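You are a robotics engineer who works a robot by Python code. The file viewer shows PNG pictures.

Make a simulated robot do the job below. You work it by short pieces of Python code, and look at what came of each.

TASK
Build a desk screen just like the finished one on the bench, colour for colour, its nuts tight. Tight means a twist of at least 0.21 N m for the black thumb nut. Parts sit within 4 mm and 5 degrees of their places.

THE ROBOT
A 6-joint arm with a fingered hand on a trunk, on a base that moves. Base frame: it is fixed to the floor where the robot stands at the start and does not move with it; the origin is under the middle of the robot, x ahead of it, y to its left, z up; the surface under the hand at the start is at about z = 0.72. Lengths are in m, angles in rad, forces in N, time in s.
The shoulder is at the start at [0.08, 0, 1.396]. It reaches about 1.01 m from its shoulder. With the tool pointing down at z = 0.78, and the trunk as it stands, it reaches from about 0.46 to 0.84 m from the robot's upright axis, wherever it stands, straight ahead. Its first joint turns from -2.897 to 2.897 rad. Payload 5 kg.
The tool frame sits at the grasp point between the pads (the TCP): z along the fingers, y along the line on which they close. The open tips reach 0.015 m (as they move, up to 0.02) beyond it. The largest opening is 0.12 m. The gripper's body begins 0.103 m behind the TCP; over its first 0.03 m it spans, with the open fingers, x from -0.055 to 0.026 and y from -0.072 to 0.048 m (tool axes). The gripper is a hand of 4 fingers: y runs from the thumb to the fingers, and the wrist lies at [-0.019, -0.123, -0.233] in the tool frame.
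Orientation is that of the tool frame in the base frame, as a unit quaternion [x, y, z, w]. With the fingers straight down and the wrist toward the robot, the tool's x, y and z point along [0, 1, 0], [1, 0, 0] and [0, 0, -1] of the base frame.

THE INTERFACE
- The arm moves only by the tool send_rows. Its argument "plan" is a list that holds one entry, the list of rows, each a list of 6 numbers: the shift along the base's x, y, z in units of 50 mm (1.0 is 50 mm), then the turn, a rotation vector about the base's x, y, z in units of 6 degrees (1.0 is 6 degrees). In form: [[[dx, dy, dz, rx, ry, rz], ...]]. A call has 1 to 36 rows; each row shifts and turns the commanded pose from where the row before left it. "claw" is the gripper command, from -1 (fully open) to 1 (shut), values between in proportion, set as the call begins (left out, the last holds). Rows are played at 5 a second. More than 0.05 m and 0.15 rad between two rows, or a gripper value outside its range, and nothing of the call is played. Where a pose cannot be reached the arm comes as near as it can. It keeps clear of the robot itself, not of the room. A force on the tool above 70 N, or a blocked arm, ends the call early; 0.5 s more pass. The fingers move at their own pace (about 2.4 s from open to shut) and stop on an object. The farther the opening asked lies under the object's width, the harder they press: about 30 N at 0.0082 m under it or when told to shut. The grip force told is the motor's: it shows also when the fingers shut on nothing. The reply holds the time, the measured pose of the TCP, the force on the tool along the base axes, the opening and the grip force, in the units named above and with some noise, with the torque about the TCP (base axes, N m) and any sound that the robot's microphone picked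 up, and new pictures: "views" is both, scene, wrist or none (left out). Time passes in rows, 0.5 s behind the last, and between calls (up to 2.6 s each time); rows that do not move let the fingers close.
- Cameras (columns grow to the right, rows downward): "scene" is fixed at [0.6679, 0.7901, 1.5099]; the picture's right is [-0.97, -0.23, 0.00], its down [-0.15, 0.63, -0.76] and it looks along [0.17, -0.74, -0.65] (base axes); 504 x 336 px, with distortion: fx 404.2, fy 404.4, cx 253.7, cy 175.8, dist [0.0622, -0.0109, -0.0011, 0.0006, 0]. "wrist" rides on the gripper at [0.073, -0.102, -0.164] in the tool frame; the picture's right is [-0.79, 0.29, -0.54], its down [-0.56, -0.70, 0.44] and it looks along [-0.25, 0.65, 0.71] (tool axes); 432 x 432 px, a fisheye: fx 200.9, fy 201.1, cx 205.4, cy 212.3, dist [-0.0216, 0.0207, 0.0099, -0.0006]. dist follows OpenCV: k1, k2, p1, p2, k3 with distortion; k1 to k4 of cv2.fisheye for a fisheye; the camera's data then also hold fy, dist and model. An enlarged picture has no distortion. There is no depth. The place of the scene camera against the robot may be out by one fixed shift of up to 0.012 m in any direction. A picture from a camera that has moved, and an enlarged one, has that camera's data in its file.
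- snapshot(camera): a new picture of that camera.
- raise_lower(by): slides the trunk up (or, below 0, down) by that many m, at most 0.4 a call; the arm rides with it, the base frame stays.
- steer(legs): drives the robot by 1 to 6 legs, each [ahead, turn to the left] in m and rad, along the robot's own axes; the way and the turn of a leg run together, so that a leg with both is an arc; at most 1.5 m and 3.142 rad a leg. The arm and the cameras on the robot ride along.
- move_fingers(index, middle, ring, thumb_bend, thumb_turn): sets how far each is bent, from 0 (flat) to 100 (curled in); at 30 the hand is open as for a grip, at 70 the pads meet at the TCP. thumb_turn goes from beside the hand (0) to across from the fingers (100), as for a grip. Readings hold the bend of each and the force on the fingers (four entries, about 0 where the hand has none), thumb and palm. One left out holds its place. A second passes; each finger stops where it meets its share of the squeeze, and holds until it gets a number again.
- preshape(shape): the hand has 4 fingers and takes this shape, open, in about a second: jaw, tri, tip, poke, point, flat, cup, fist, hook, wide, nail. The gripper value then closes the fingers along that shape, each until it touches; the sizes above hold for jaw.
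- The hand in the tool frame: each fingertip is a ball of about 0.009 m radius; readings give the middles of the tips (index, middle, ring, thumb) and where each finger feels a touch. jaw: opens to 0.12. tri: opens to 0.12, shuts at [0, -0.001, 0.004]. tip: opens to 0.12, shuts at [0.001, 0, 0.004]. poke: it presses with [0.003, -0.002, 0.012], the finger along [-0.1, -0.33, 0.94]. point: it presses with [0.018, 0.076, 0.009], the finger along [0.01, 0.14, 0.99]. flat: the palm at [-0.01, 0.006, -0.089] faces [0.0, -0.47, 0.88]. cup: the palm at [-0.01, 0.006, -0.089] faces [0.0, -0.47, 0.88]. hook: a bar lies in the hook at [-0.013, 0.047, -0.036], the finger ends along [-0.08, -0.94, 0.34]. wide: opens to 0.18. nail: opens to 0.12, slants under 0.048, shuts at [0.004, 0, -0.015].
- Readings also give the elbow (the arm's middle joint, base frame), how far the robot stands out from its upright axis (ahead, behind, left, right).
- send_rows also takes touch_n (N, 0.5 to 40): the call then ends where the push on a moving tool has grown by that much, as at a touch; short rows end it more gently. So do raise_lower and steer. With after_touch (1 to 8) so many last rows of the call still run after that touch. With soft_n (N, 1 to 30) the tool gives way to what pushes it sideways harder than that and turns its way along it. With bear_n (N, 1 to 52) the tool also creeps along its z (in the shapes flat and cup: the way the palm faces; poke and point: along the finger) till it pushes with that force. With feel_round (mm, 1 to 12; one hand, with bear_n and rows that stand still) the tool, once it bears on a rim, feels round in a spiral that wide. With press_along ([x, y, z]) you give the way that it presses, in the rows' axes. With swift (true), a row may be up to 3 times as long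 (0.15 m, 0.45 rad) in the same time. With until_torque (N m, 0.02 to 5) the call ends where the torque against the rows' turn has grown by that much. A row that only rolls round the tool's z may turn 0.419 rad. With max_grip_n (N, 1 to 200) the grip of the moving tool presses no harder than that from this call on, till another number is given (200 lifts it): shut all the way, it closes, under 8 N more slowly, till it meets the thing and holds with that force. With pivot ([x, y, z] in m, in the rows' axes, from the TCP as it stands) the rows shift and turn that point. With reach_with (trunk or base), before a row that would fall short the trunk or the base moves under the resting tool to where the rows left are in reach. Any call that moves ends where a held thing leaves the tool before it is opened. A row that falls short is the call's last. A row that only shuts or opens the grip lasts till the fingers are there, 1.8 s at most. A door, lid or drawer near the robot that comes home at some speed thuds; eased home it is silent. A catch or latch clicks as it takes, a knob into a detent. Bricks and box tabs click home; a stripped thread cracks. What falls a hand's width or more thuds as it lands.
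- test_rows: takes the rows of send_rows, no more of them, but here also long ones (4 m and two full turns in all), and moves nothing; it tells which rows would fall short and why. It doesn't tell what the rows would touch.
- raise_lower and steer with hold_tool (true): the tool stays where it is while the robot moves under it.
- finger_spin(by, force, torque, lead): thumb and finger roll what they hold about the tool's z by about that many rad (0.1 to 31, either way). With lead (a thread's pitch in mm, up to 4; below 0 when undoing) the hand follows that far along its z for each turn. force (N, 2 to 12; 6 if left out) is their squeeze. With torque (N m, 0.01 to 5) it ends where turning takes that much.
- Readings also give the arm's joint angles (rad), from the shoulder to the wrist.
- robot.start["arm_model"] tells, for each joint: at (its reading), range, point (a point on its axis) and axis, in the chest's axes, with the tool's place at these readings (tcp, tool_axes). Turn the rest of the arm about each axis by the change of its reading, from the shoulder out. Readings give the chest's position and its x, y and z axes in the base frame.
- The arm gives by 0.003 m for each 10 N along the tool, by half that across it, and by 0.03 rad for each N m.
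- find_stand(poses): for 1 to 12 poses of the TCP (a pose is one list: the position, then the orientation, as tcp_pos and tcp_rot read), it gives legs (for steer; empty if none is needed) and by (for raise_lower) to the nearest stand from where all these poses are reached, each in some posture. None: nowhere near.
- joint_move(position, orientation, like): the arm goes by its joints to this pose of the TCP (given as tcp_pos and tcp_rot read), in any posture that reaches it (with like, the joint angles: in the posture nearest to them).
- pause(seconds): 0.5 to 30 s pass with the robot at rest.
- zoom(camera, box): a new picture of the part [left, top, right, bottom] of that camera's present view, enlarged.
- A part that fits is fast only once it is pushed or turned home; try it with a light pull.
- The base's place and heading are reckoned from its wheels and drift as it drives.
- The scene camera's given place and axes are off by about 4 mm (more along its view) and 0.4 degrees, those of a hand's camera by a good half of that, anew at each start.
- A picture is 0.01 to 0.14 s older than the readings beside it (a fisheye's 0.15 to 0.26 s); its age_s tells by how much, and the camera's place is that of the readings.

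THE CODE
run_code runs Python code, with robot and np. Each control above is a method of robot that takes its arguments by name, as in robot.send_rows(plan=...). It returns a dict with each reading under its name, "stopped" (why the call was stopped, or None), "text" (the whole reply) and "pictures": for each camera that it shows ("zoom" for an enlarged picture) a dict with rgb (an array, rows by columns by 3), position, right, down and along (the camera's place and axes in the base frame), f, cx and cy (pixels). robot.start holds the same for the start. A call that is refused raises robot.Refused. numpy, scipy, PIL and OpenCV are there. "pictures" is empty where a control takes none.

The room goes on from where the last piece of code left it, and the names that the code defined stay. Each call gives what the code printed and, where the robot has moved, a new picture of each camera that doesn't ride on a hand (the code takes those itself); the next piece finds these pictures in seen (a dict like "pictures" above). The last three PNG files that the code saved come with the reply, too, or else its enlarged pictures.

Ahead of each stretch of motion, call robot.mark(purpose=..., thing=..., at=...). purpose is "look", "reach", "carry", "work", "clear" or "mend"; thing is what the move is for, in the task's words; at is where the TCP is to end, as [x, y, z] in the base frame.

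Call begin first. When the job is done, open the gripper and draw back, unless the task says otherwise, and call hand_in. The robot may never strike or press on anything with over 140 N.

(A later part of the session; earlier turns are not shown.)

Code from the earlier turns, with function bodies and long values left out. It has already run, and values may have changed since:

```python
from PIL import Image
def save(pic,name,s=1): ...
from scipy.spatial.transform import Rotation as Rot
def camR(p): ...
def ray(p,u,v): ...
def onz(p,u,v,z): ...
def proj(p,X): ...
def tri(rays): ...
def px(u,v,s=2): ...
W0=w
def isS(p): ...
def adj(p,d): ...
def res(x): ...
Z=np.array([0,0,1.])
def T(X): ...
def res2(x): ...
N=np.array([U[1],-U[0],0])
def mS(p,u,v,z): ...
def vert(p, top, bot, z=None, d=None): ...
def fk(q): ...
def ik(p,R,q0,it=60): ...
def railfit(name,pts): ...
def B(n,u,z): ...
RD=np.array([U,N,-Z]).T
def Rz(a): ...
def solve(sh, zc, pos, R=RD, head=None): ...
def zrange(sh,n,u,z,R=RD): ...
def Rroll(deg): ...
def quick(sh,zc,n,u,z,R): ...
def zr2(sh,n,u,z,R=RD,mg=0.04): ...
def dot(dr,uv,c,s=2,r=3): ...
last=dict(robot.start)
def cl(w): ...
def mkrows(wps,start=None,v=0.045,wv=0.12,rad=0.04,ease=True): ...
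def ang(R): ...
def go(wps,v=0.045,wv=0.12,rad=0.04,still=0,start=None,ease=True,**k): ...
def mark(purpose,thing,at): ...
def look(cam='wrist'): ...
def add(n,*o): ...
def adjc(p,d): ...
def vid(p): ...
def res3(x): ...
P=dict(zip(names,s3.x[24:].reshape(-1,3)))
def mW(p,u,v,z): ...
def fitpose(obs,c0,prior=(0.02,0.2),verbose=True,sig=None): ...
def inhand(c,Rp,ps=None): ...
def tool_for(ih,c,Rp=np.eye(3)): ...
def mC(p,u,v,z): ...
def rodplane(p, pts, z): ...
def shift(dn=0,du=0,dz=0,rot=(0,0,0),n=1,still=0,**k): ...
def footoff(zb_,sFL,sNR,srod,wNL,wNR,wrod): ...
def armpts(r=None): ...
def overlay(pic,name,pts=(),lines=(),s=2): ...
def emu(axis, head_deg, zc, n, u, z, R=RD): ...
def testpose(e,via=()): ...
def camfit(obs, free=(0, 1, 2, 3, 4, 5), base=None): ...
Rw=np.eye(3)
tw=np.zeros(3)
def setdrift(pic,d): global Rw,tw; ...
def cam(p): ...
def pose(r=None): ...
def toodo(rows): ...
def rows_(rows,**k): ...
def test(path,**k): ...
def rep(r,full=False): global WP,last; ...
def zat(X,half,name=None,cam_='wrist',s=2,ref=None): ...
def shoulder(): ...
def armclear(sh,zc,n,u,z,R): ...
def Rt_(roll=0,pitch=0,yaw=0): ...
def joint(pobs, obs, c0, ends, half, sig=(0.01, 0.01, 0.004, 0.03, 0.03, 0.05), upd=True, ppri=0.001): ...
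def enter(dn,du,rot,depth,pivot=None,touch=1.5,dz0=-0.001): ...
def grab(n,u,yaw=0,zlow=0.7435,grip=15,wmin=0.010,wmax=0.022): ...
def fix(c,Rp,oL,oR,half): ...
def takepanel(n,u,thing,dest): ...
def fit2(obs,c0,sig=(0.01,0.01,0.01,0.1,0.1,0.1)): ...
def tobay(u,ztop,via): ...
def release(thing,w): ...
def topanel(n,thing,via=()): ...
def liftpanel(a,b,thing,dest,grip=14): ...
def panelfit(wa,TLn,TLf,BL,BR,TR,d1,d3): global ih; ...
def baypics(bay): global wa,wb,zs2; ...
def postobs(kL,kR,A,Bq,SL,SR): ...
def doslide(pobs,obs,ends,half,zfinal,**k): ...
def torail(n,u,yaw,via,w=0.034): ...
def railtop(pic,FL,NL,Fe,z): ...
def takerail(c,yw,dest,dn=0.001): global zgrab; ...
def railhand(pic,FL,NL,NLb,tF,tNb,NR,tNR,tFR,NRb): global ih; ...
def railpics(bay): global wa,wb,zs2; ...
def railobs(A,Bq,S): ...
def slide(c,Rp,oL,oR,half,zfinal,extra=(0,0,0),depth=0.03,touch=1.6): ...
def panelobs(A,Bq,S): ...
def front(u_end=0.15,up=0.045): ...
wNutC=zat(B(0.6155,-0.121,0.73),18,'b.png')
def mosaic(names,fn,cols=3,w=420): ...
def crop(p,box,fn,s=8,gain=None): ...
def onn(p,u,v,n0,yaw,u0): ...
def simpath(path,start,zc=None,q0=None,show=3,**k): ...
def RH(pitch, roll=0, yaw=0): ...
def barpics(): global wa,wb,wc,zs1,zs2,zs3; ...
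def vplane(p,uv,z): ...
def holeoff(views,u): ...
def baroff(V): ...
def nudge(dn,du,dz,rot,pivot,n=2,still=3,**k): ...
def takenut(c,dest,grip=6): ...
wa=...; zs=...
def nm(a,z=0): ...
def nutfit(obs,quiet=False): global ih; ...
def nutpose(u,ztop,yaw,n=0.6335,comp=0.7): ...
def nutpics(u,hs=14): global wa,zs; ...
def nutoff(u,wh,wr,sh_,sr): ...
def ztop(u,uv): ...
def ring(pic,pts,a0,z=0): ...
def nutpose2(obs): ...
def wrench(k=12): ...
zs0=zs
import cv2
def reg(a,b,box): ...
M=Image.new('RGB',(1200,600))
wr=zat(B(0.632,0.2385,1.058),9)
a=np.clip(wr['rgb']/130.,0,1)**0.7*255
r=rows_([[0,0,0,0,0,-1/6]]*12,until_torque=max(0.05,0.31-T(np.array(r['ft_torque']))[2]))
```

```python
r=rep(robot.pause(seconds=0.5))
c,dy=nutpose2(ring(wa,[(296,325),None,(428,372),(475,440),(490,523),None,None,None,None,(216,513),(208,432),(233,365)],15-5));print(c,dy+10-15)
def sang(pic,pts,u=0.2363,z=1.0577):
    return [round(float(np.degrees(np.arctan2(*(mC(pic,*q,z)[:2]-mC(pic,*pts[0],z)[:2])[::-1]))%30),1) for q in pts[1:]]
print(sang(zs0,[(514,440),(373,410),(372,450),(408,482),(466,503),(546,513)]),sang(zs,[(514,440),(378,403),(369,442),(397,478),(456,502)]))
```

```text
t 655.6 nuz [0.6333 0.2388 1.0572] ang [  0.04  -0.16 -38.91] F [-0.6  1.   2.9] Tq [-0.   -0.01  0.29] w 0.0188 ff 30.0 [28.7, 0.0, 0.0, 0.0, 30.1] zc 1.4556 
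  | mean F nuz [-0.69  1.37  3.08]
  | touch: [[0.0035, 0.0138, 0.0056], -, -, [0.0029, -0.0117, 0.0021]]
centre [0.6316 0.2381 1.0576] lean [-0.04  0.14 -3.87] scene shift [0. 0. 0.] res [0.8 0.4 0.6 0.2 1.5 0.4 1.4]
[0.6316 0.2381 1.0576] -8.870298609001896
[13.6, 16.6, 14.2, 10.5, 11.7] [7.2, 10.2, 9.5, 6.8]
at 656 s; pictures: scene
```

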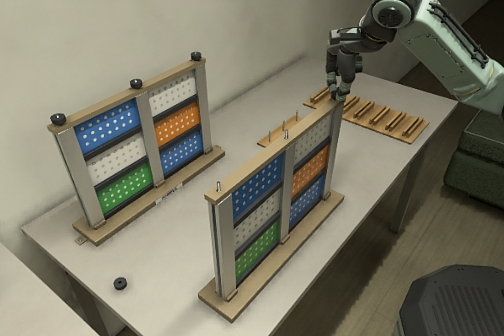

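```python
release('black thumb nut',0.042)
p,R=pose();Rn=Rt_(0,0,55)
path=[(p+Z*0.04,R),(B(0.72,0.20,1.10),Rt_(0,0,22)),(B(0.7635,0.1865,0.99),Rn),(B(0.7635,0.1865,0.815),Rn)]
o=simpath(path,pose(),v=0.045,wv=0.14,rad=0.035,show=0)
if test(path,v=0.045,wv=0.14,rad=0.035):
    mark('reach','black thumb nut',B(0.7635,0.1865,0.736))
    go(path,v=0.045,wv=0.14,rad=0.035)
    rep(robot.raise_lower(by=-0.045));rep(robot.pause(seconds=0.5))
    wa=zat(B(0.7635,0.1865,0.74),36,'a.png')
```

```text
t 657.3 nuz [0.6329 0.2401 1.0578] ang [ -0.06  -0.1  -39.39] F [-0.4  0.8 -0.2] Tq [-0.01 -0.02 -0.02] w 0.044 ff 0.1 [0.1, 0.0, 0.0, 0.0, 0.0] zc 1.4556 
  | mean F nuz [-0.17  0.13  0.98]
rows 19 max step [0.05 0.04 0.13 0.11 0.11 0.17] margin [ 2.43  1.6   0.61  2.13 -0.05  2.01]
would fall short: row 1, 2 (row 1: joint 5 at its end (1 is at the shoulder); short by 0.009 m and 0.0 rad; another posture of the arm reaches the last pose; with reach_with the robot looks for a place from which the rows are in reach)
at 657 s; pictures: scene
```

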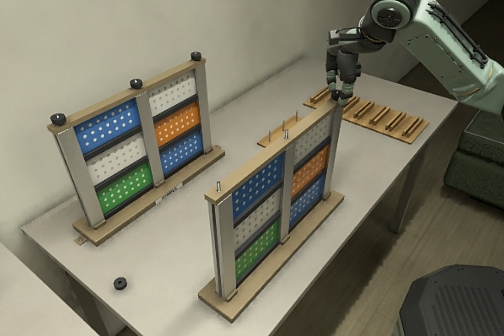

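```python
p,R=pose()
path=[(p+Z*0.038,Rt_(0,0,-8)),(B(0.72,0.20,1.10),Rt_(0,0,28)),(B(0.7635,0.1865,0.99),Rn),(B(0.7635,0.1865,0.815),Rn)]
o=simpath(path,pose(),v=0.045,wv=0.14,rad=0.012,show=0)
if test(path,v=0.045,wv=0.14,rad=0.012):
    mark('reach','black thumb nut',B(0.7635,0.1865,0.736))
    go(path,v=0.045,wv=0.14,rad=0.012)
    rep(robot.raise_lower(by=-0.045));rep(robot.pause(seconds=0.5))
    wa=zat(B(0.7635,0.1865,0.74),36,'a.png')
```

```text
rows 18 max step [0.07 0.03 0.15 0.13 0.12 0.18] margin [ 2.43  1.55  0.54  2.15 -0.    2.01]
t 661.3 nuz [0.7612 0.1861 0.8164] ang [ 0.13  0.2  55.1 ] F [0.3 0.3 0.7] Tq [-0.02  0.04  0.02] w 0.0439 ff 0.0 [0.1, 0.0, 0.1, 0.0, 0.1] zc 1.455 
t 662.4 nuz [0.7614 0.1852 0.7699] ang [-0.04  0.16 55.1 ] F [-0.7  0.3  0.4] Tq [0.01 0.   0.02] w 0.0439 ff 0.1 [0.0, 0.0, 0.1, 0.1, 0.1] zc 1.4095 
t 663.0 nuz [0.7614 0.1852 0.7697] ang [-0.04  0.16 55.1 ] F [-0.5  0.4 -0.2] Tq [0.   0.   0.01] w 0.0439 ff 0.0 [0.0, 0.0, 0.0, 0.0, 0.0] zc 1.4095 
  | mean F nuz [-0.09  0.4   0.31]
at 663 s; pictures: scene, a.png
```

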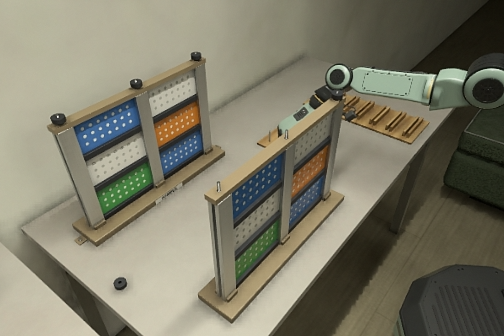

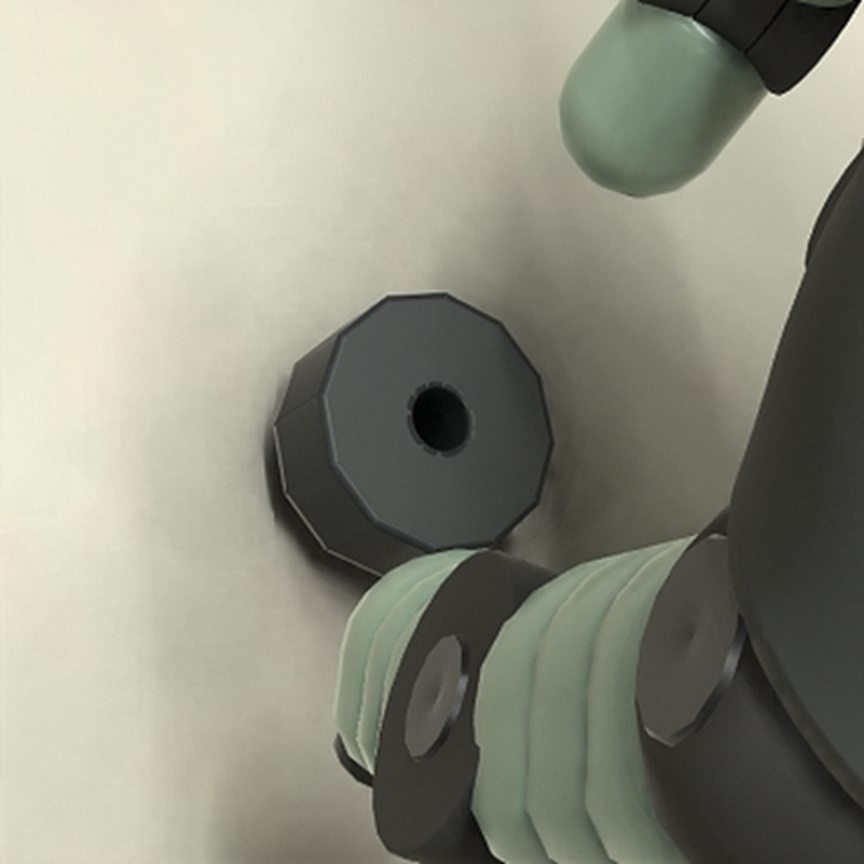

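```python
c=mC(wa,441,419,0.737)
cs=np.array([mC(wa,*q,0.737)[:2] for q in [(387,295),(446,293),(503,323),(541,376),(554,443),(539,502),(494,546),(375,522),(335,463),(324,396),(341,333)]])-c[:2]
aa=np.degrees(np.arctan2(cs[:,1],cs[:,0]));print(c,aa.round(1))
if np.linalg.norm(c[:2]-[0.7635,0.1865])<0.005 and takenut(c,B(0.6335,0.4362,1.078),grip=8):
    shift(0,0,0.04,n=3,still=3)
    wa=zat(pose()[0]-Z*0.003,30,'a.png')
```

```text
[0.7646 0.1864 0.737 ] [ 105.1   75.1   44.3   15.1  -15.5  -44.3  -76.  -135.5 -165.5  165.3  135.2]
t 664.0 nuz [0.7655 0.1871 0.7427] ang [-0.04  0.16 55.1 ] F [-1.   0.3  0.7] Tq [ 0.02 -0.04 -0.01] w 0.0439 ff 0.1 [0.0, 0.0, 0.0, 0.0, 0.0] zc 1.4095 
t 665.7 nuz [0.7646 0.1872 0.7361] ang [-0.04  0.16 55.1 ] F [ 0.3 -0.6 -0.2] Tq [-0.01 -0.02 -0.01] w 0.0433 ff 0.2 [0.3, 0.1, 0.0, 0.0, 0.1] zc 1.4095 STOP
  | stopped in row 5: the force on the tool changed by as much as was asked; the commanded pose now lies on the row's line, as far along as the tool got
t 667.6 nuz [0.7653 0.1862 0.7369] ang [-0.04  0.16 55.1 ] F [ 0.1 -0.4  0. ] Tq [ 0.01  0.   -0.02] w 0.0213 ff 8.4 [8.2, 0.0, 0.0, 0.0, 7.9] zc 1.4095 
  | touch: [[0.0025, 0.0131, 0.0049], -, -, [-0.0021, -0.015, 0.0035]]
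[[0.0015, 0.0194, 0.0061], [-0.0116, -0.005, -0.0656], [-0.0331, -0.0069, -0.0749], [-0.0009, -0.0221, 0.0023]]
t 669.1 nuz [0.7638 0.1869 0.7746] ang [-0.04  0.16 55.1 ] F [-0.4 -0.1 -1.2] Tq [-0.01 -0.02 -0.01] w 0.0214 ff 8.6 [7.6, 0.1, 0.1, 0.1, 7.7] zc 1.4095 
  | mean F nuz [0.02 0.05 0.1 ]
  | touch: [[0.0022, 0.0121, 0.0047], -, -, [-0.0018, -0.015, 0.0024]]
at 669 s; pictures: scene, a.png
```

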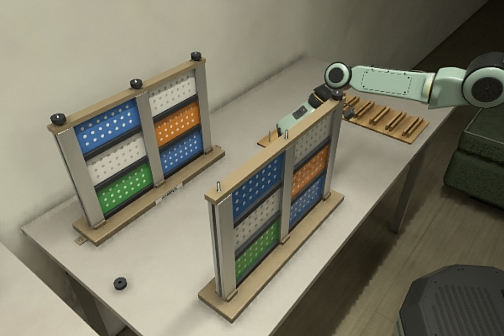

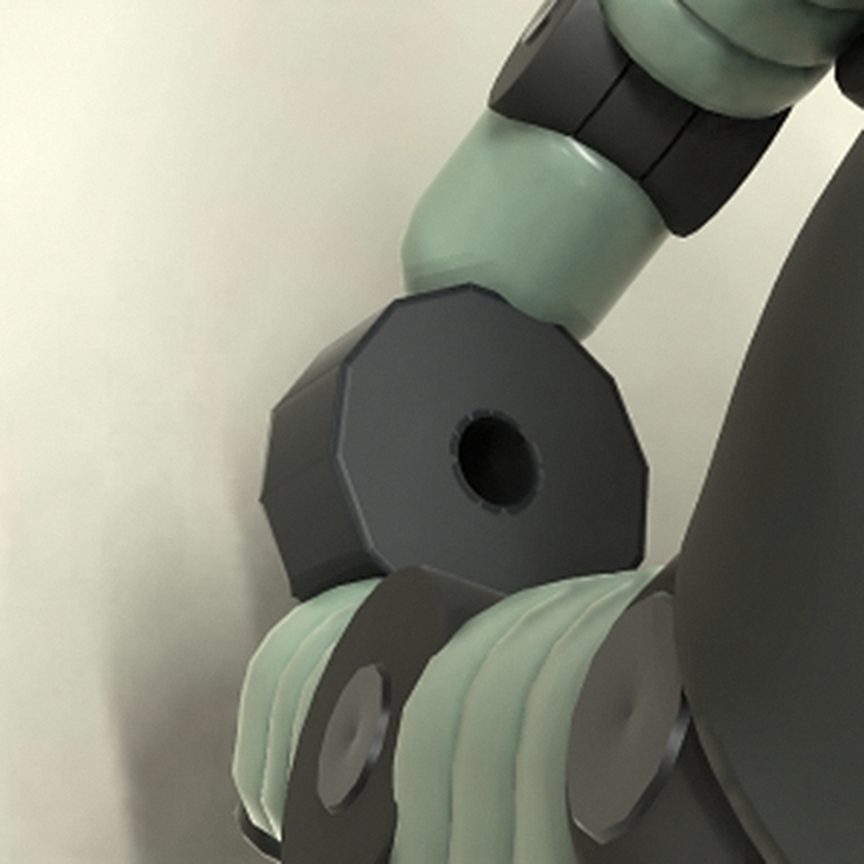

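```python
obs=ring(wa,[(373,547),(337,457),(345,365),(396,299),(471,283),None,(613,379),(649,467),(644,556)],202)+ring(wa,[(292,595),(260,500),(272,410)],202,-0.011)+[((0,0,0),wa,498,463)]
c,ax=nutfit(obs)
pt,Rt=nutpose(0.4362,1.084,50);print(T(pt),ang(Rt))
path=[(B(0.755,0.19,1.10),Rt),(pt+Z*0.028,Rt),(pt,Rt)]
if test(path,v=0.045,rad=0.035):
    go(path,v=0.045,rad=0.035,still=3);nutpics(0.4362,16)
```

```text
centre [0.7645 0.183  0.7761] lean [-0.85  1.15  2.42] scene shift [0. 0. 0.] res [1.1 0.7 0.7 0.3 0.  0.1 0.4 0.1 0.3 0.3 0.3 0.5]
axis lean about N,U deg [-0.87  1.13]
in hand: top centre [-0.0029 -0.0028 -0.0015] axis [-0.007  0.021 -1.   ]
[0.6331 0.4402 1.0825] [ 0.1163 -0.9071 49.999 ]
t 673.2 nuz [0.6337 0.4422 1.0839] ang [ 0.22 -0.98 50.01] F [ 0.4  0.3 -0.2] Tq [-0.02 -0.03 -0.01] w 0.0223 ff 8.0 [7.1, 0.0, 0.0, 0.1, 7.1] zc 1.4095 
  | mean F nuz [-0.02  0.21 -0.06]
  | touch: [[0.0025, 0.0121, 0.0049], -, -, [-0.0012, -0.0148, 0.0031]]
at 673 s; pictures: scene, a.png, b.png
```

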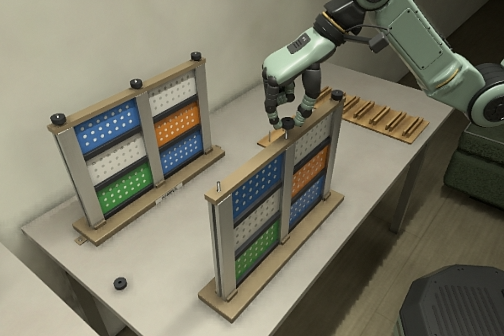

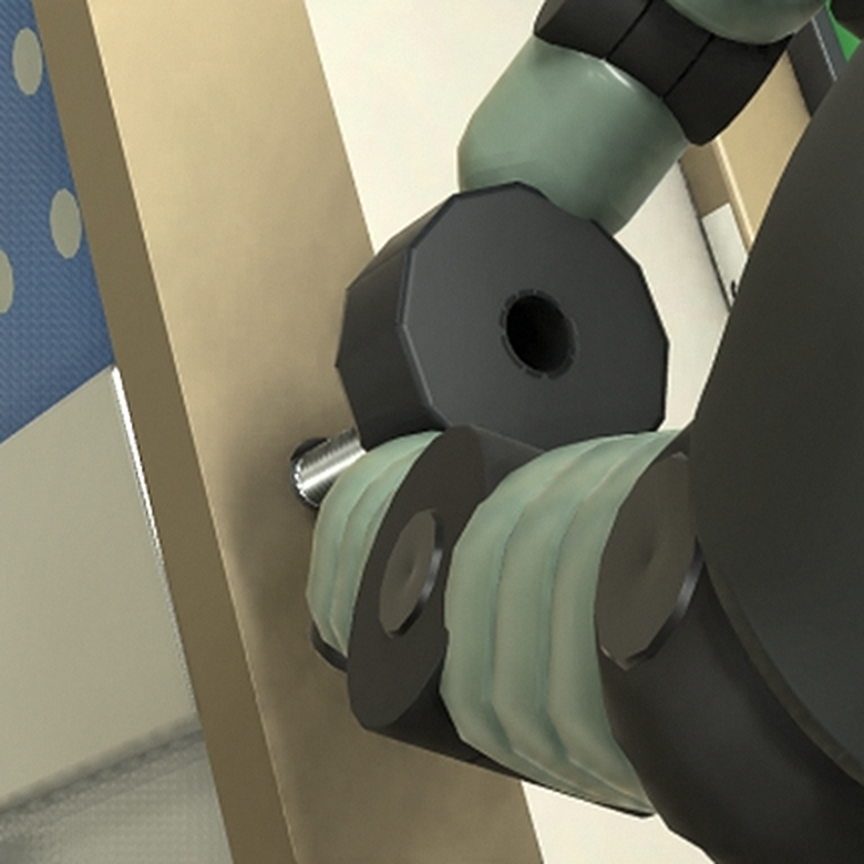

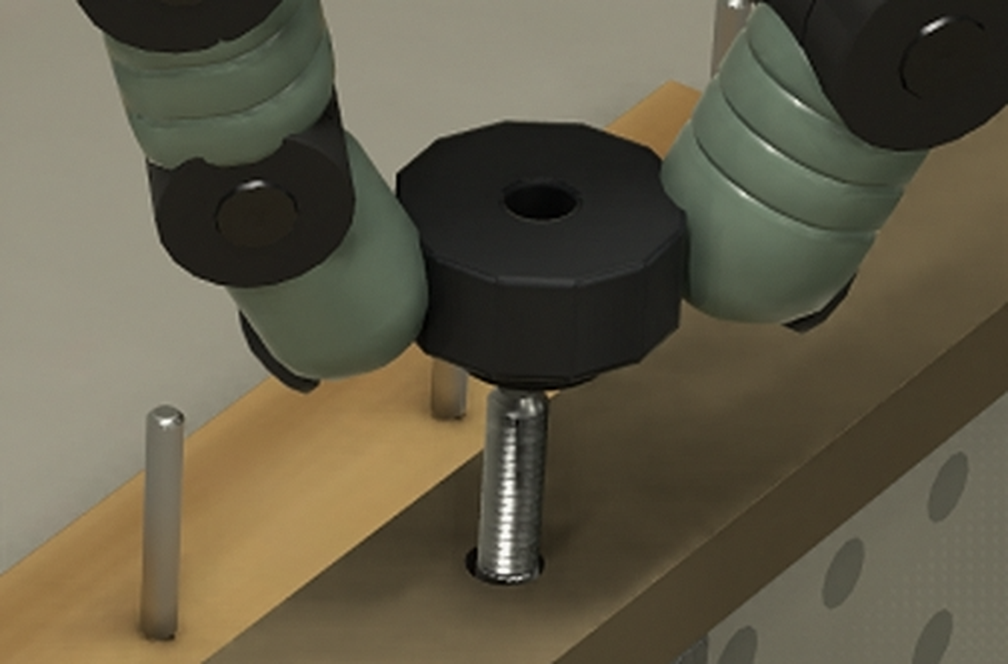

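```python
o=nutoff(0.4362,(538,333),(306,483),(542,200),(516.5,420))
obs=ring(wa,[(432,409),(398,324),(405,254),(450,196),(518,181),None,(637,264),(668,344),(664,420)],202-2.6)+ring(wa,[(360,449),(335,365),(346,289)],202-2.6,-0.011)+[((0,0,0),wa,538,333),((0,0,0),zs,542,200)]
c,ax=nutfit(obs);print('TCP - nut',(T(pose()[0])-c)*1000)
```

```text
normal [-0.25  0.97] off mm 1.53 hole z 1.085 rod off abs mm 0.53
   normal [0.84 0.54] off mm -1.03 hole z 1.0835 rod off abs mm 0.18
nut - rod mm [-1.93  1.09]
centre [0.6325 0.438  1.0855] lean [-0.37  0.19 -0.72] scene shift [-0.001  -0.0002 -0.0005] res [1.2 0.7 1.8 0.7 0.4 0.5 0.7 0.6 0.3 0.7 0.5 0.4 0. ]
axis lean about N,U deg [-0.37  0.19]
in hand: top centre [-0.0018 -0.004  -0.0017] axis [-0.002  0.024 -1.   ]
TCP - nut [ 1.2174  4.2497 -1.6154]
at 673 s; pictures: none, as the robot has not moved
```

```python
d=B(0.0021,-0.001,-0.001)/0.05
r=rows_([[d[0],d[1],d[2],0,0,0],[0,0,-0.03,0,0,0]]+[[0,0,-0.05,0,0,0]]*8,touch_n=2.2)
rep(robot.pause(seconds=0.5))
nutpics(0.4362,16)
```

```text
t 676.1 nuz [0.6353 0.4396 1.0604] ang [ 0.22 -0.98 50.01] F [-1.7  1.6  1.2] Tq [-0.01 -0.   -0.02] w 0.0217 ff 8.2 [7.1, 0.0, 0.0, 0.2, 7.5] zc 1.4103 STOP
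  | touch: [[0.0027, 0.0108, 0.006], -, -, [-0.001, -0.0149, 0.003]]
  | stopped in row 10: the force on the tool changed by as much as was asked; the commanded pose now lies on the row's line, as far along as the tool got
t 676.6 nuz [0.6353 0.4395 1.0604] ang [ 0.22 -0.98 50.01] F [-2.   1.7  0.5] Tq [-0.02  0.04 -0.05] w 0.0217 ff 7.9 [7.0, 0.0, 0.1, 0.1, 7.5] zc 1.4103 
  | mean F nuz [-2.14  1.38  0.32]
  | touch: [[0.0024, 0.0117, 0.005], -, -, [-0.0014, -0.0149, 0.0029]]
at 677 s; pictures: scene, a.png, b.png
```

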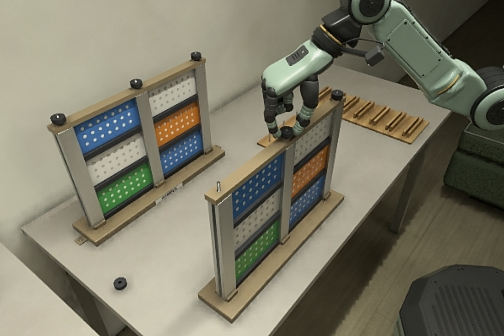

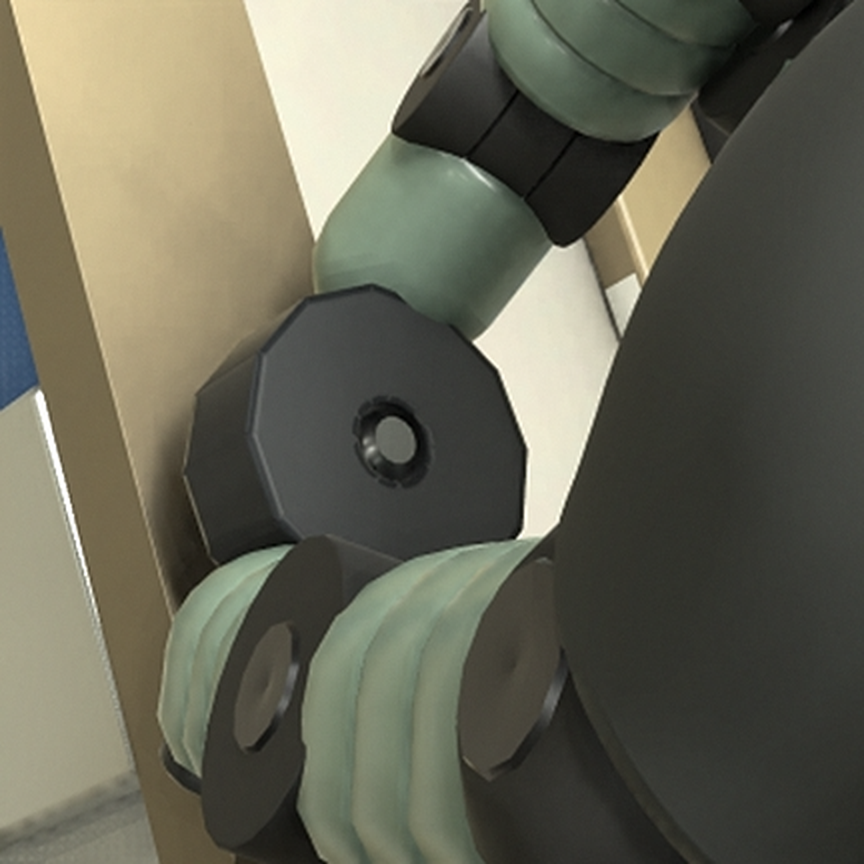

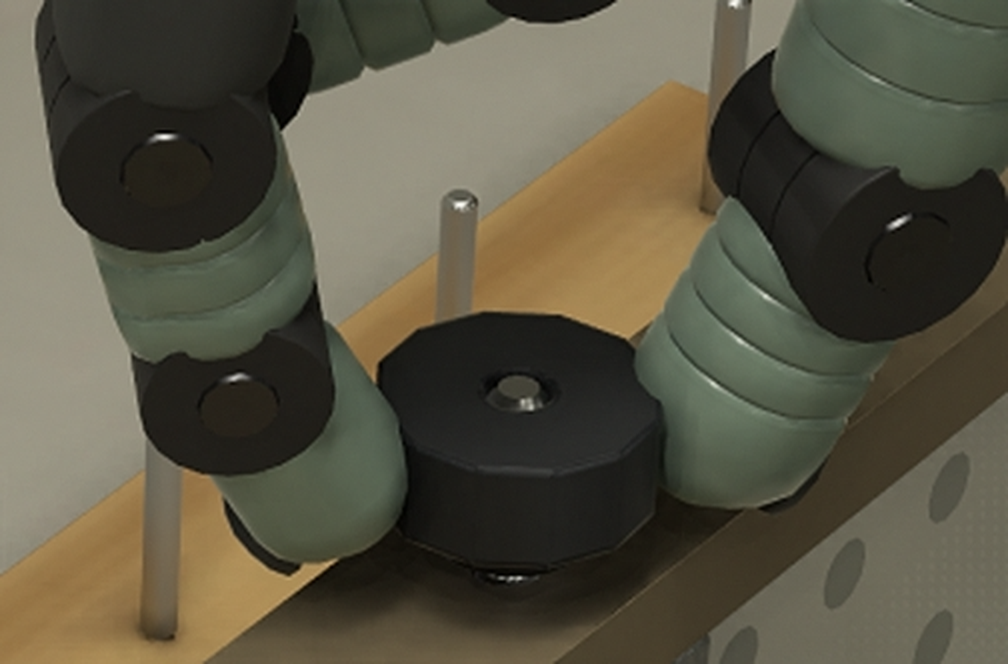

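```python
def centre_on(obs,ztop):
    p,R=pose();c,Rp=fit2(obs,np.array([0.6335,T(p)[1],ztop]),sig=(0.02,0.02,0.0005,0.01,0.01,0.5));print('nut - TCP',((c-T(p))*1000).round(1));return c,np.degrees(Rot.from_matrix(Rp).as_rotvec())[2]
obs=ring(wa,[(279,519),(248,433),(258,356),(306,297),(375,284),None,(497,372),(527,453),(521,532)],197)+ring(wa,[(209,555),(183,472),(196,394)],197,-0.011)+[((0,0,0),wa,394,442)]
c,dy=centre_on(obs,1.0623)
p,R=pose();t=T(p);a=ang(R)
if np.abs(c-t)[:2].max()<0.005:
    mark('work','black thumb nut',B(c[0],c[1],1.058))
    d=B(c[0]-t[0]+0.0005,c[1]-t[1]+0.0005,1.0612-t[2])/0.05;rv=T(Rot.from_matrix(Rt_(0,0,50)@R.T).as_rotvec());rv=B(*np.degrees(rv))/6
    rows_([[0]*6,[d[0],d[1],d[2],*rv],[0]*6],claw=cl(0.034),max_grip_n=200)
    r=rep(robot.finger_spin(by=21,force=6,torque=0.09,lead=1.0))
    nutpics(0.4362,16)
```

```text
centre [0.6332 0.4365 1.0621] lean [0.16 0.08 0.95] scene shift [0. 0. 0.] res [0.5 0.1 1.4 0.2 0.4 0.6 0.3 0.4 0.8 0.4 0.5 0.2]
nut - TCP [-2.1 -3.   1.7]
t 678.5 nuz [0.6359 0.4365 1.0622] ang [-0.1   0.06 50.01] F [-0.2 -0.1  0.2] Tq [ 0.02 -0.    0.02] w 0.0338 ff 0.0 [0.0, 0.1, 0.1, 0.1, 0.0] zc 1.4103 
t 749.0 nuz [0.6359 0.4389 1.0576] ang [ 0.42  0.44 54.33] F [ 0.4  1.  -0.2] Tq [ 0.02  0.01 -0.03] w 0.0364 ff 0.1 [0.1, 0.2, 0.0, 0.1, 0.1] zc 1.4103 STOP
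  | mean F nuz [-0.12  0.38  0.01]
  | fingers rolled: 19.687
  | strokes: 27
  | stopped: the twist at the wrist rose to the torque asked for
at 749 s; pictures: scene, a.png, b.png
```

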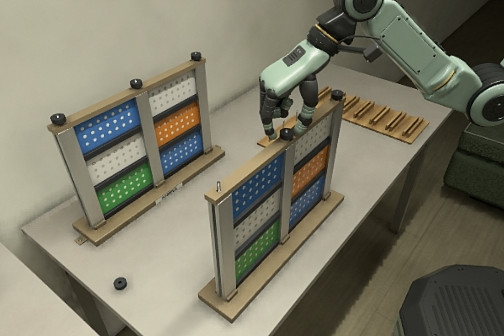

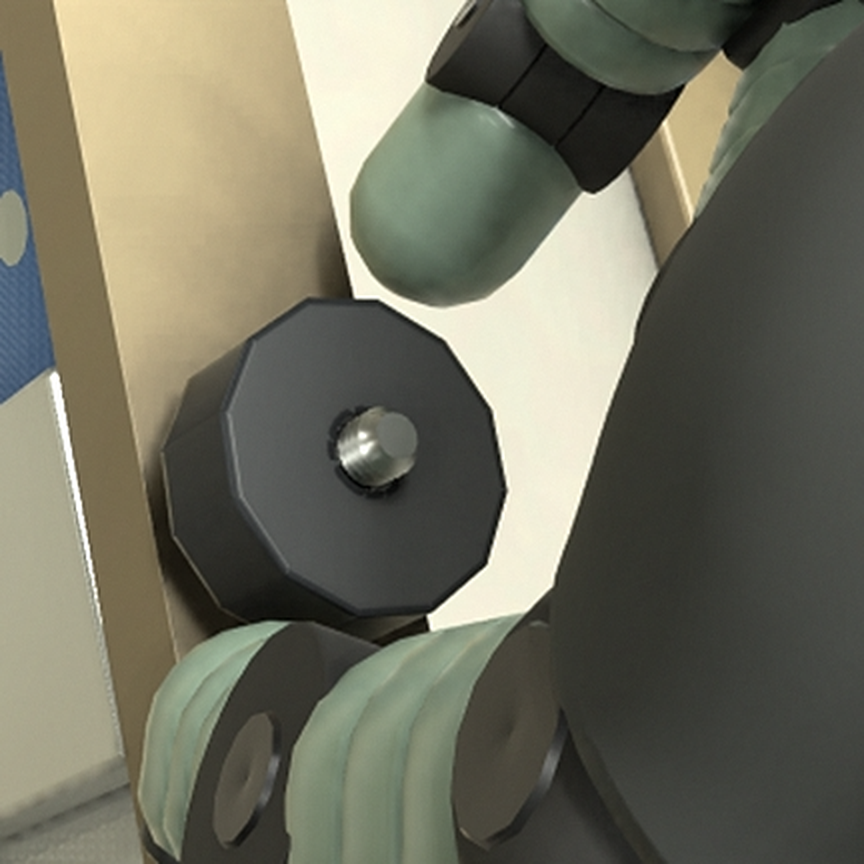

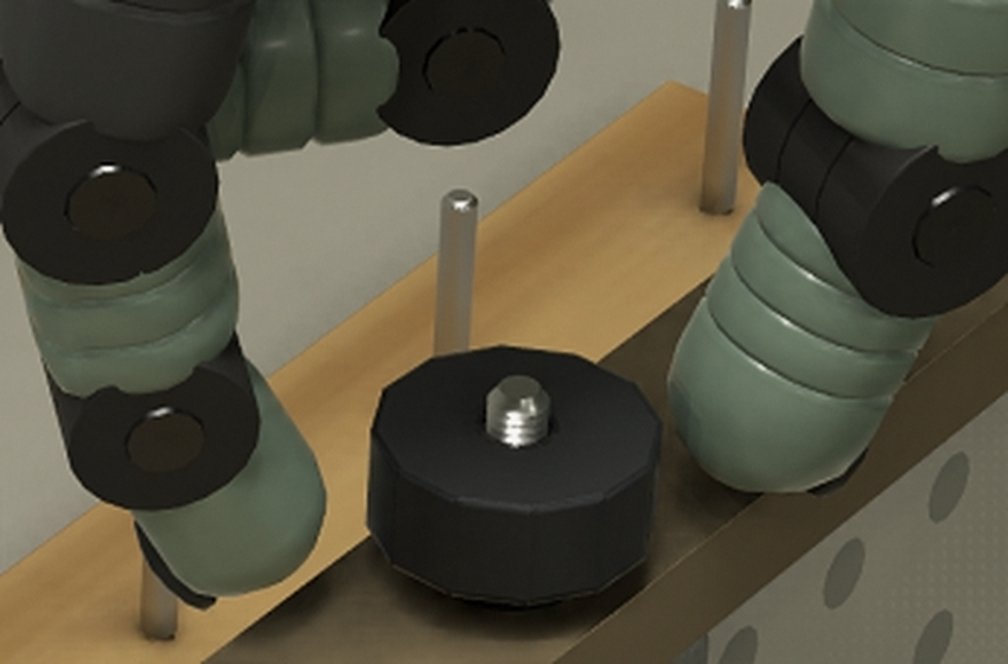

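```python
c,dy=centre_on(ring(wa,[(308,297),(378,299),(445,338),(492,410),(508,490),(488,564),(433,613),(360,615),(289,571),(238,495),(224,412),(248,339)],99),1.0579)
print('top',ztop(0.4362,(515,425)),'flat normal',84+dy-30)
def tighten(c,maxdeg=42,target=0.30):
    t=T(pose()[0]);mark('work','black thumb nut',B(c[0],c[1],1.0585))
    shift(c[0]-t[0],c[1]-t[1],1.0588-t[2],n=1)
    r=rows_([[0]*6]*3,claw=1,max_grip_n=200);q0=T(np.array(r['ft_torque']))[2]
    r=rows_([[0,0,0,0,0,-0.25]]*int(maxdeg/1.5),until_torque=float(max(0.05,target-q0)));print(r['fingertips'])
    r=rep(robot.pause(seconds=0.5))
zs0=zs
if np.abs(c-T(pose()[0]))[:2].max()<0.006:
    tighten(c);nutpics(0.4362,16)
```

```text
centre [0.6335 0.4366 1.0578] lean [-0.11  0.15  2.17] scene shift [0. 0. 0.] res [0.1 0.1 0.5 0.4 0.  0.  0.6 0.1 0.8 0.7 0.6 0.7]
nut - TCP [-2.4 -2.4  0.2]
top 1.0582364174807934 flat normal 56.17355601181728
t 749.6 nuz [0.634  0.4374 1.0599] ang [ 0.36  0.34 54.33] F [ 0.2 -0.8  0.3] Tq [ 0.03 -0.02  0.01] w 0.0364 ff 0.1 [0.1, 0.0, 0.0, 0.1, 0.1] zc 1.4103 
t 751.5 nuz [0.6358 0.4368 1.0595] ang [ 0.52  0.37 54.59] F [ 0.2  3.8 -0.4] Tq [ 0.07 -0.05  0.03] w 0.0188 ff 30.1 [30.0, 0.0, 0.1, 0.1, 27.3] zc 1.4107 
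  | mean F nuz [0.59 1.51 0.11]
  | touch: [[-0.0001, 0.0135, 0.0049], -, -, [0.0006, -0.0116, 0.0024]]
t 758.7 nuz [0.6359 0.4369 1.0594] ang [ 0.6   0.3  13.24] F [1.1 2.5 0.5] Tq [ 0.05 -0.01  0.31] w 0.0184 ff 29.7 [31.8, 0.0, 0.0, 0.0, 29.7] zc 1.4107 
  | touch: [[-0.0007, 0.0133, 0.0043], -, -, [0.0016, -0.0124, 0.0038]]
[[0.0019, 0.0191, 0.005], [-0.0109, -0.0039, -0.0689], [-0.0324, -0.0048, -0.0772], [0.0004, -0.0193, 0.0036]]
t 759.2 nuz [0.6358 0.4369 1.0594] ang [ 0.6   0.3  13.08] F [2.5 2.2 0.8] Tq [ 0.05 -0.08  0.3 ] w 0.0184 ff 30.3 [32.1, 0.1, 0.0, 0.0, 29.3] zc 1.4107 
  | mean F nuz [ 2.03  2.72 -0.02]
  | touch: [[-0.0002, 0.0141, 0.0047], -, -, [0.003, -0.0129, 0.0031]]
at 759 s; pictures: scene, a.png, b.png
```

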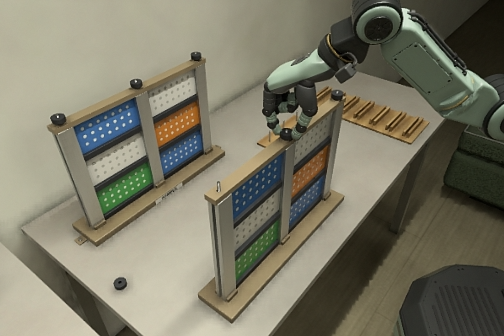

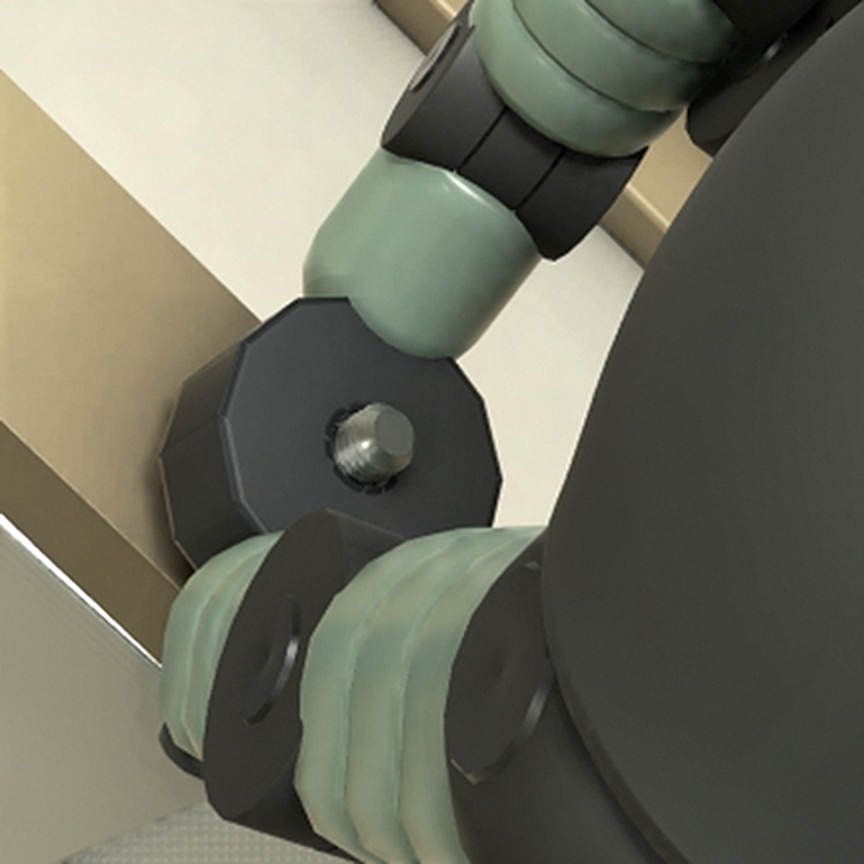

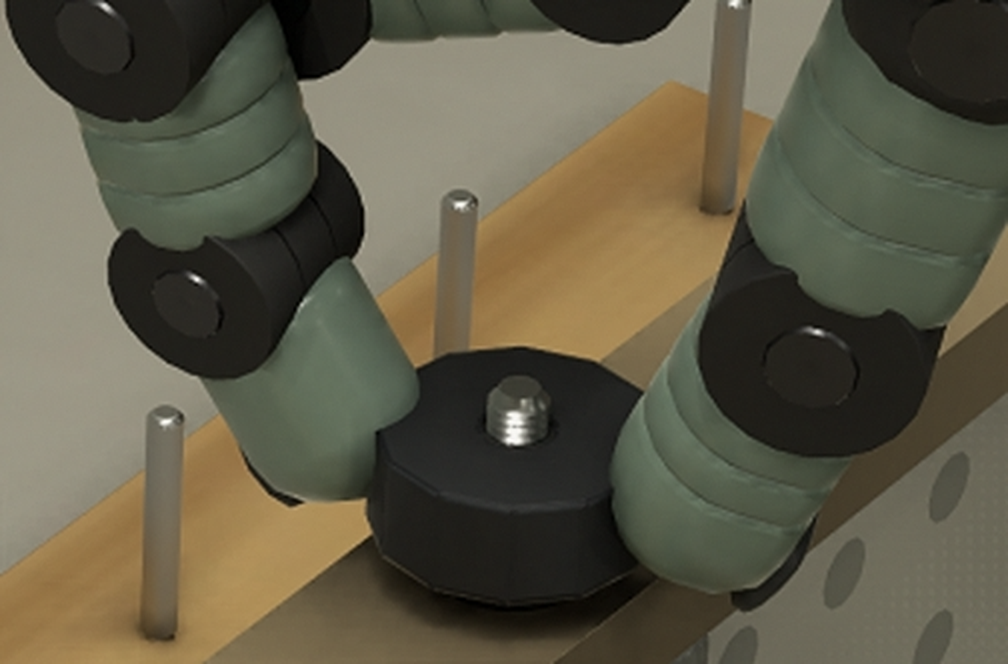

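```python
save(WP,'a.png',2);save(W0,'b.png',2)
ax0=T(Rw@np.r_[last['robot x, y, heading'][:2],0]+tw);hd=np.degrees(last['robot x, y, heading'][2]-np.arctan2(N[1],N[0]))+np.degrees(Rot.from_matrix(Rw).as_rotvec()[2]);print(ax0,hd,shoulder())
for shC in [(0.11,0.70),(0.11,0.64),(0.12,0.76)]:
    print(shC,'nutA',[zr2(shC,0.8415,0.76,0.736,Rt_(0,0,y)) for y in(-20,0,15)],'rod1',[zr2(shC,0.6335,0.6365,1.10,Rt_(0,0,y)) for y in(-20,0,25)],'hold',zr2(shC,0.75,0.76,1.105,RD))
    print('   ',[armclear(shC,1.35,0.8415,0.76,0.736,Rt_(0,0,y))[1][2] for y in(-20,0,15)])
print(P.keys())
```

```text
[ 0.0805 -0.0599  0.0003] 34.41578147568964 [ 0.1481 -0.0175  1.4109]
(0.11, 0.7) nutA [(1.0, 1.38), (1.0, 1.39), (1.0, 1.38)] rod1 [(1.43, 1.55), (1.42, 1.55), (1.44, 1.55)] hold (1.33, 1.55)
    [0.115, 0.079, 0.053]
(0.11, 0.64) nutA [(1.0, 1.37), (1.0, 1.38), (1.0, 1.37)] rod1 [(1.43, 1.55), (1.42, 1.55), (1.43, 1.55)] hold (1.32, 1.55)
    [0.103, 0.069, 0.043]
(0.12, 0.76) nutA [(1.0, 1.41), (1.0, 1.41), (1.0, 1.39)] rod1 [(1.42, 1.55), (1.42, 1.55), (1.45, 1.55)] hold (1.34, 1.55)
    [0.125, 0.088, 0.062]
dict_keys(['h1', 'h2', 'h3', 'nutA', 'nutB', 'nutC', 'r1b', 'r2b', 'r3b', 'barFR', 'barNR', 'pw1L', 'pw1R', 'pb1L', 'pb1R', 'poL', 'poR', 'pgL', 'pgR', 'pb2R', 'pw2R', 'd1', 'd2', 'd3', 'd4', 'd5', 'd6', 'd7', 'd8', 'd9', 'd10', 'r1t', 'r2t', 'r3t', 'PL0', 'PL1', 'PL2', 'PL3', 'PM0', 'PM1', 'PM2', 'PM3', 'PR0', 'PR1', 'PR2', 'PR3', 'PLb1', 'PLb2', 'PMb1', 'PRb1', 'PRb2'])
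at 759 s; pictures: a.png, b.png
```

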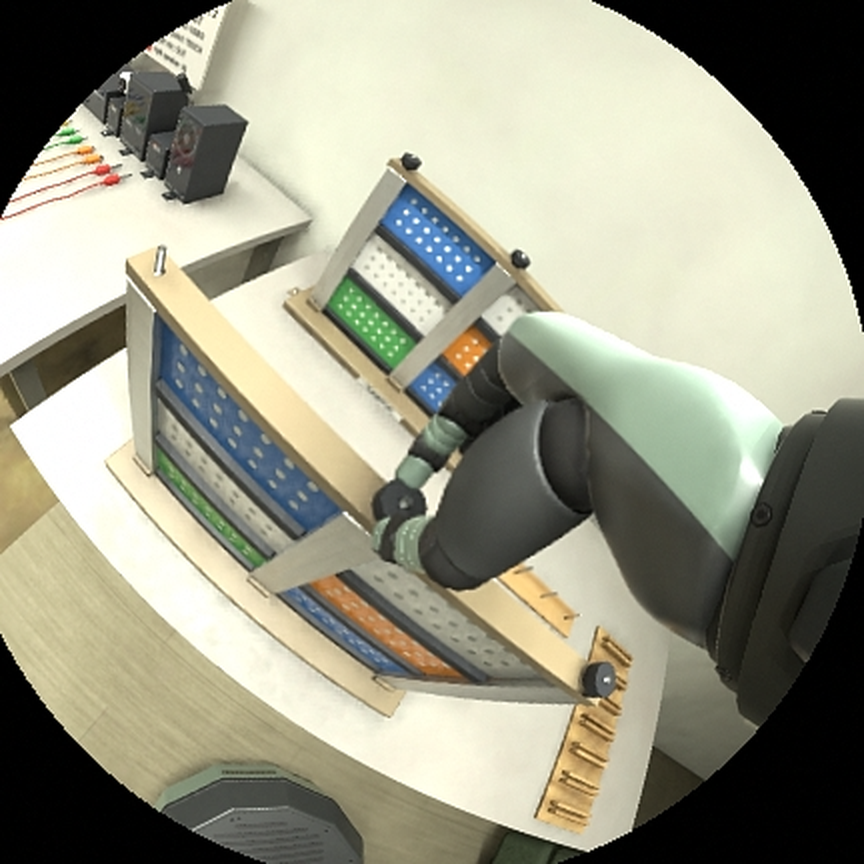

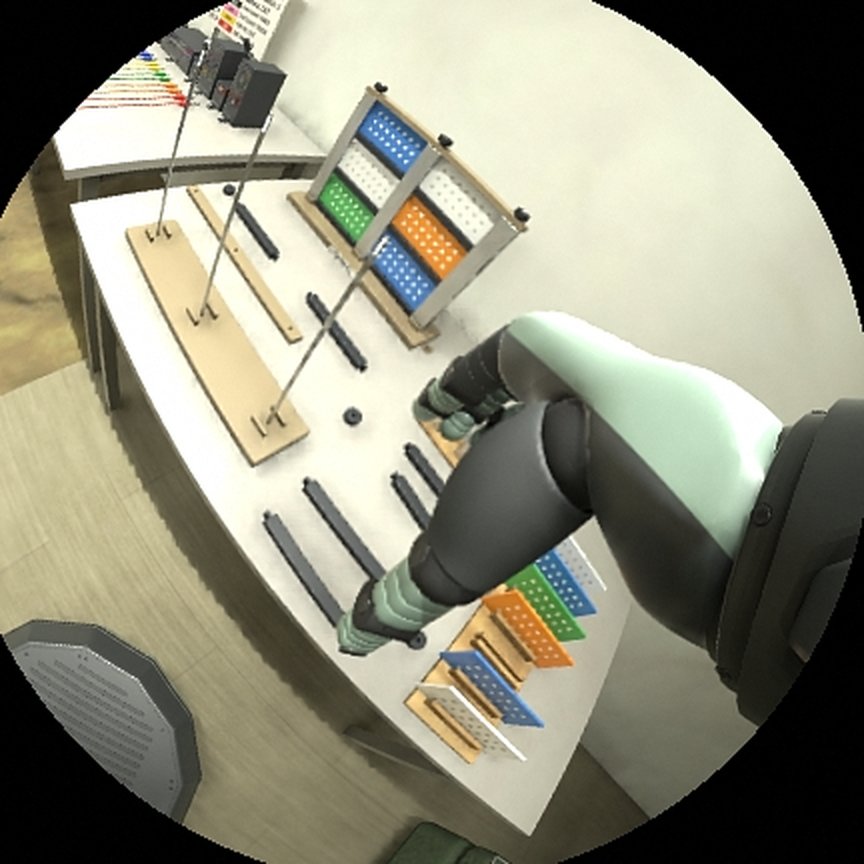

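```python
for q in [(0,400),(84,362)]: print('edge',mC(W0,*q,0.0))
for q in [(0,548),(55,503)]: print('edge',mC(WP,*q,0.0))
for zz_ in (0.15,0.25):
    print([ (mC(WP,*q,zz_)[:2]-ax0[:2]).round(2) for q in [(157,806),(205,768),(283,766),(335,800),(365,845)]])
zf=robot.zoom(camera='wrist',box=[0,190,110,300])['pictures']['zoom'];save(zf,'a.png',2)
for shC in [(0.11,0.56),(0.11,0.60)]:
    print(shC,'nutA',[zr2(shC,0.8415,0.76,0.736,Rt_(0,0,y)) for y in(-30,-20,-5)],'rod1',[zr2(shC,0.6335,0.6365,1.10,Rt_(0,0,y)) for y in(-20,0,25,45)],'hold',zr2(shC,0.75,0.76,1.105,RD))
    print('   ',[armclear(shC,1.31,0.8415,0.76,0.736,Rt_(0,0,y))[1][2] for y in(-30,-20,-5)])
```

```text
edge [0.2209 0.9496 0.    ]
edge [0.5349 0.9562 0.    ]
edge [0.274  0.9822 0.    ]
edge [0.4876 0.9726 0.    ]
[array([0.04, 0.3 ]), array([0.19, 0.26]), array([0.31, 0.11]), array([ 0.29, -0.07]), array([ 0.21, -0.23])]
[array([0.07, 0.32]), array([0.21, 0.29]), array([0.32, 0.15]), array([ 0.31, -0.02]), array([ 0.23, -0.16])]
(0.11, 0.56) nutA [(1.0, 1.31), (1.0, 1.33), (1.0, 1.35)] rod1 [(1.44, 1.55), (1.42, 1.55), (1.42, 1.55), (1.44, 1.55)] hold (1.3, 1.55)
    [0.101, 0.088, 0.063]
(0.11, 0.6) nutA [(1.0, 1.33), (1.0, 1.35), (1.0, 1.37)] rod1 [(1.44, 1.55), (1.42, 1.55), (1.43, 1.55), (1.45, 1.55)] hold (1.32, 1.55)
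    [0.11, 0.095, 0.071]
at 759 s; pictures: a.png
```

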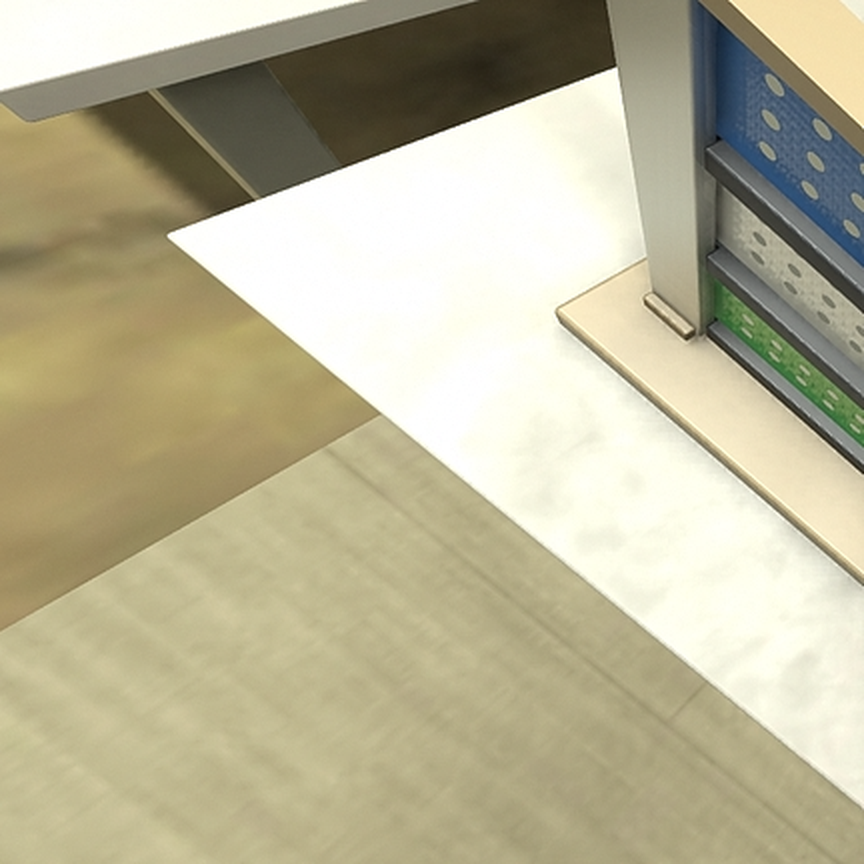

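```python
release('black thumb nut',0.042)
p,R=pose()
path=[(p+Z*0.042,R),(B(0.745,0.45,1.105),Rt_(0,0,0))]
if test(path,v=0.04,rad=0.02):
    mark('reach','black thumb nut',B(0.8415,0.76,0.736))
    go(path,v=0.04,rad=0.02)
    r=rep(robot.steer(legs=[[0.067,0.970],[0.213,0]],hold_tool=True));print(shoulder(),r['robot x, y, heading'])
    if r['stopped'] is None:
        r=rep(robot.steer(legs=[[0.31,0]]));print(shoulder(),r['robot x, y, heading'])
    rep(robot.pause(seconds=0.5))
    overlay(WP,'a.png',pts=[(B(0.6335,0.6365,1.062),(255,0,0)),(B(0.6335,0.4362,1.062),(255,0,0)),(B(0.6335,0.2363,1.062),(255,0,0)),(B(0.8415,0.76,0.737),(255,0,0))]+[(P['d%d'%i] if len(P['d%d'%i])==3 else P['d%d'%i],(255,0,255)) for i in range(1,11)])
    print({k:T(np.array(P[k])).round(4) for k in ['nutA','r1t','r2t','r3t']+['d%d'%i for i in range(1,11)]})
```

```text
t 760.7 nuz [0.6335 0.4366 1.0594] ang [ 0.44  0.26 12.51] F [0.2 0.3 0.9] Tq [0.   0.   0.04] w 0.0426 ff 0.0 [0.0, 0.0, 0.0, 0.0, 0.0] zc 1.4107 
  | mean F nuz [0.85 0.88 0.19]
t 762.4 nuz [0.7465 0.4507 1.1063] ang [ 0.35 -0.09 -0.06] F [-0.1 -0.5 -0.2] Tq [-0.03  0.01  0.04] w 0.0427 ff 0.2 [0.0, 0.0, 0.0, 0.1, 0.0] zc 1.4107 
t 775.0 nuz [0.7497 0.4468 1.1063] ang [ 0.28  0.23 -0.47] F [-0.6  0.7 -0.1] Tq [ 0.   -0.01 -0.01] w 0.0427 ff 0.1 [0.2, 0.1, 0.1, 0.0, 0.0] zc 1.4095 
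[0.1134 0.2865 1.4098] [0.1891, 0.1413, 1.134]
t 777.1 nuz [0.7524 0.7624 1.1062] ang [ 0.06  0.1  -0.47] F [-0.3  1.4 -0.5] Tq [-0.01  0.03  0.01] w 0.0427 ff 0.0 [0.0, 0.1, 0.0, 0.0, 0.0] zc 1.4101 
[0.116  0.5986 1.4102] [0.3214, 0.4229, 1.138]
t 777.6 nuz [0.7511 0.7584 1.1072] ang [ 0.12  0.19 -0.47] F [-0.5 -0.  -1. ] Tq [-0.03  0.02  0.02] w 0.0427 ff 0.0 [0.1, 0.0, 0.0, 0.0, 0.0] zc 1.4102 
  | mean F nuz [ 0.01 -0.5   0.19]
{'nutA': array([0.8415, 0.7599, 0.7371]), 'r1t': array([0.6331, 0.637 , 1.0638]), 'r2t': array([0.6339, 0.4361, 1.0631]), 'r3t': array([0.6334, 0.2363, 1.0629]), 'd1': array([1.0272, 0.6467, 1.0093]), 'd2': array([1.0276, 0.6465, 0.9692]), 'd3': array([1.0274, 0.5268, 1.0093]), 'd4': array([1.0278, 0.5265, 0.9692]), 'd5': array([1.0276, 0.447 , 1.0093]), 'd6': array([1.028 , 0.4468, 0.9693]), 'd7': array([1.0283, 0.3268, 1.0093]), 'd8': array([1.0281, 0.3267, 0.9693]), 'd9': array([1.0278, 0.6465, 0.7765]), 'd10': array([1.0281, 0.5261, 0.7765])}
at 778 s; pictures: scene, a.png
```

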